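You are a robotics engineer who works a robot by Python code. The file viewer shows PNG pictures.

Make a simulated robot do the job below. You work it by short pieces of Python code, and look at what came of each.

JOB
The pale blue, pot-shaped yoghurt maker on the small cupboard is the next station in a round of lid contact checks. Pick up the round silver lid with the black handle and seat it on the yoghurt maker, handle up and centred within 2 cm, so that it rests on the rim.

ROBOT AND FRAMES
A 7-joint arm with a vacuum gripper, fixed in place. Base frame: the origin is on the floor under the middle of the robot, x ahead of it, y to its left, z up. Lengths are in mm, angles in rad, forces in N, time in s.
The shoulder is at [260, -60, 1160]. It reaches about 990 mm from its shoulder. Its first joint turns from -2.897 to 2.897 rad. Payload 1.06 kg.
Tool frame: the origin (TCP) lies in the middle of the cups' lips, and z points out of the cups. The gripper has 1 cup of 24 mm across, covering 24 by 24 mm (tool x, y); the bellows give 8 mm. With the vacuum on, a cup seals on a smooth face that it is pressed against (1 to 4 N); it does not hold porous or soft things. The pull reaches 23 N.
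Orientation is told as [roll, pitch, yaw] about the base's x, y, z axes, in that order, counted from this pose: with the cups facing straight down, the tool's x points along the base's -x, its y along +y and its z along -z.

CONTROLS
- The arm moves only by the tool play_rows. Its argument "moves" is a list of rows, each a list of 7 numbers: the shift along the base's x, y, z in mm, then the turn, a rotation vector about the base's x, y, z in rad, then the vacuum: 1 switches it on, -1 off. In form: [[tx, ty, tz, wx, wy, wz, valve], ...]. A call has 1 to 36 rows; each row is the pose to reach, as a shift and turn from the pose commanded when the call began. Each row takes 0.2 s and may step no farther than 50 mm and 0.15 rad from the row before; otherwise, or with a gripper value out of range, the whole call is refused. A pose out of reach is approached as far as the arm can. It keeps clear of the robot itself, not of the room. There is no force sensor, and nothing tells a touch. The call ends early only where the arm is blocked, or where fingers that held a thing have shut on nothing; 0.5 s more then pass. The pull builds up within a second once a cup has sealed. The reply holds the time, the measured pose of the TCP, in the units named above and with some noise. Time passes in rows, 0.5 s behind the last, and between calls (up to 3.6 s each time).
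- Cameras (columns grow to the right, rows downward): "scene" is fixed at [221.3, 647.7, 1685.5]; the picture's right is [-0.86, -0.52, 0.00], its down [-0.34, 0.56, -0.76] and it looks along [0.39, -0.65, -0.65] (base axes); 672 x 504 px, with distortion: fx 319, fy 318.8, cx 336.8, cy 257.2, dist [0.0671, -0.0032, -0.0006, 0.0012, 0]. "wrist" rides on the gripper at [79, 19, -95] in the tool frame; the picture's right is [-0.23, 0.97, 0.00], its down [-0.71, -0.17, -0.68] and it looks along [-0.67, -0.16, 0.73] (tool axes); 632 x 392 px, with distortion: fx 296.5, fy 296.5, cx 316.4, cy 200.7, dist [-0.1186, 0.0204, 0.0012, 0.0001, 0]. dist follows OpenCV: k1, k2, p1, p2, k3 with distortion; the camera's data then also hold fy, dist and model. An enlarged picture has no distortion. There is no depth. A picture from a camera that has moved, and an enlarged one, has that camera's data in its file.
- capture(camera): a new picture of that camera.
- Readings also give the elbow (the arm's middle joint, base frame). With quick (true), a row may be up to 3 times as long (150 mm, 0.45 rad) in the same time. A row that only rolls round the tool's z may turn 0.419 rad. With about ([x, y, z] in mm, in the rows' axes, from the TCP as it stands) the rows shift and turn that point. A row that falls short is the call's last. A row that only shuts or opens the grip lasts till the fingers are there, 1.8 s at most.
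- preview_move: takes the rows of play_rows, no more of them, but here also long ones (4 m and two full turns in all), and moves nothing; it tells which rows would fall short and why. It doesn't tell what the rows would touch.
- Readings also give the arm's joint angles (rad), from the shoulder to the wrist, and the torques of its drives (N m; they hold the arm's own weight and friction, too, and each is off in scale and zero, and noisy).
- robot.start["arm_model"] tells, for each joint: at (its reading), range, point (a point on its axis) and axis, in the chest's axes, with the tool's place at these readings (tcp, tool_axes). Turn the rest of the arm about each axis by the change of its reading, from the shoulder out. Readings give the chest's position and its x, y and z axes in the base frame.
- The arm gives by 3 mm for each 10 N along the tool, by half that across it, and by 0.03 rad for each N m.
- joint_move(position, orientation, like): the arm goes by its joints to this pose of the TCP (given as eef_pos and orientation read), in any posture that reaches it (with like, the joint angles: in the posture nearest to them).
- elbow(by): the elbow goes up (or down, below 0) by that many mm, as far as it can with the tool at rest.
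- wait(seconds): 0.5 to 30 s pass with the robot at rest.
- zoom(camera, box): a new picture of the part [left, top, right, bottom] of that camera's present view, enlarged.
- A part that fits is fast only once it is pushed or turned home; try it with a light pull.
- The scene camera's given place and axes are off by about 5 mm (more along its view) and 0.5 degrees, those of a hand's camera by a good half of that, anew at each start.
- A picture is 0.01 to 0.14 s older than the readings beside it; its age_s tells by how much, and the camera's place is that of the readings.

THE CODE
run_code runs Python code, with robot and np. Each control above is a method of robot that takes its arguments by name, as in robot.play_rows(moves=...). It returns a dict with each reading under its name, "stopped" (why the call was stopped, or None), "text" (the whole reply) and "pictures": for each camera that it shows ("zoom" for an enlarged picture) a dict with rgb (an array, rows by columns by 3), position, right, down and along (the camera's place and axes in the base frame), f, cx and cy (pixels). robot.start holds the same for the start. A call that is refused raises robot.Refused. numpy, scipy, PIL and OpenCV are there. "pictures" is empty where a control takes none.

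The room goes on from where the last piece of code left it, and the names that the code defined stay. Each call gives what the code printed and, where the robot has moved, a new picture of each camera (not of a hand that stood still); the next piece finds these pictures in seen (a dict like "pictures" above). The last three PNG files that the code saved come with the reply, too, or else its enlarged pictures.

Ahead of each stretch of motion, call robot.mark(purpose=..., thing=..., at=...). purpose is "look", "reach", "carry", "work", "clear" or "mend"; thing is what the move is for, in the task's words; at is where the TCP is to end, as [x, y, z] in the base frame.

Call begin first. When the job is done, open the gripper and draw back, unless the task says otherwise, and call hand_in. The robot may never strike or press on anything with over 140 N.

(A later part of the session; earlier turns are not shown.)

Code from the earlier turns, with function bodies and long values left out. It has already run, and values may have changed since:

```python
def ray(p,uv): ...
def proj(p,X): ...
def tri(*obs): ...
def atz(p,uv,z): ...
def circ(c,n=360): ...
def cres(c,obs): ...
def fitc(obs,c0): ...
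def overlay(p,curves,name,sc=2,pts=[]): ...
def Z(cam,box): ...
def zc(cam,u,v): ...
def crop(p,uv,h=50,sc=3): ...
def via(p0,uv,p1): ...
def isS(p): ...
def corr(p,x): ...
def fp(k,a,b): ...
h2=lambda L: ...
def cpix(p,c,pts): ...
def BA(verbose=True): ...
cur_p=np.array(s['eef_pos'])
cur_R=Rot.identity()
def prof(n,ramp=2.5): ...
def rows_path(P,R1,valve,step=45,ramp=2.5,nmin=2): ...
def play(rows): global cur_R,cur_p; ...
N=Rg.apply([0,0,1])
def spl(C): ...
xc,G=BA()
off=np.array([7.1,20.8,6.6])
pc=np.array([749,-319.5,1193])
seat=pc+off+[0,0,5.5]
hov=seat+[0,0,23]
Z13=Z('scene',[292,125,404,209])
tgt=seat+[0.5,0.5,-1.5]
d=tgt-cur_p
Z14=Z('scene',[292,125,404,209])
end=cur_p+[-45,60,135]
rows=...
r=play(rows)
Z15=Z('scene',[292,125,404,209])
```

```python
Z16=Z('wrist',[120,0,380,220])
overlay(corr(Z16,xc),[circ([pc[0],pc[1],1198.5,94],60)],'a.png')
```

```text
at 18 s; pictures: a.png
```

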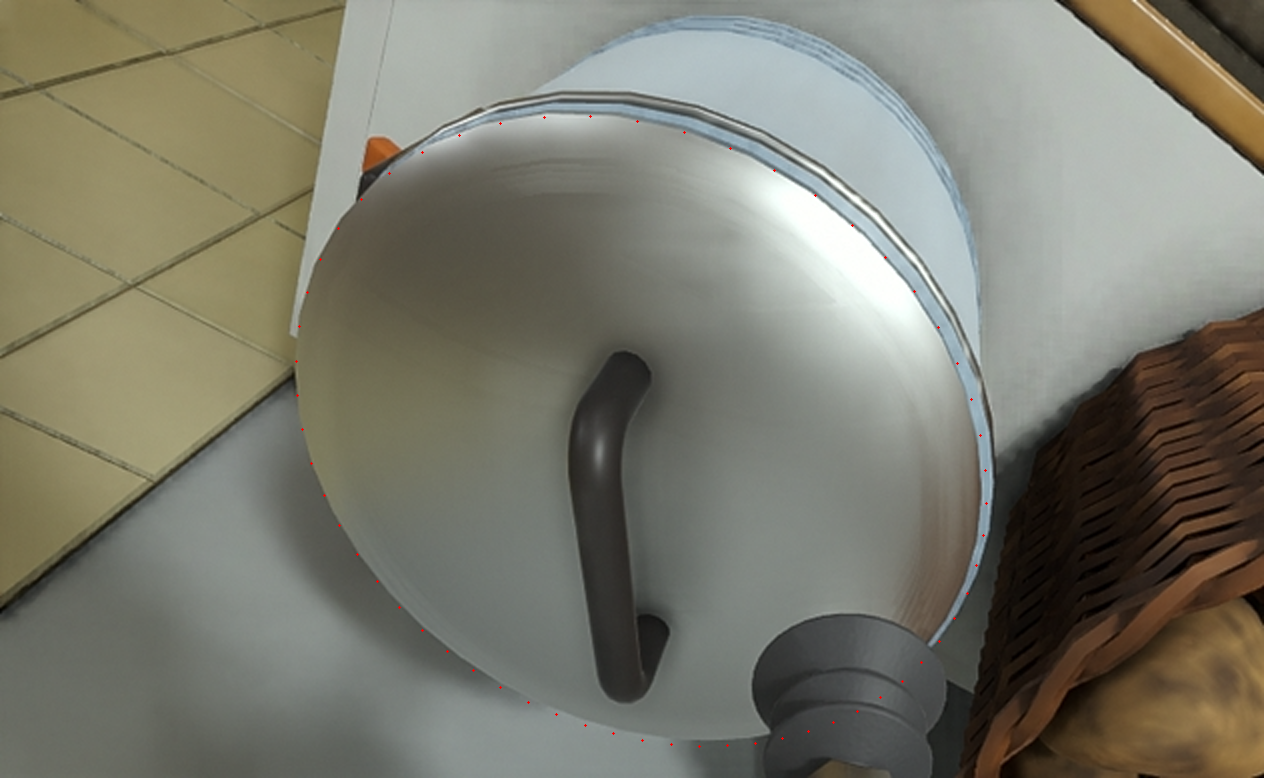

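Request:
hand_in()

```text
Handed in.
```

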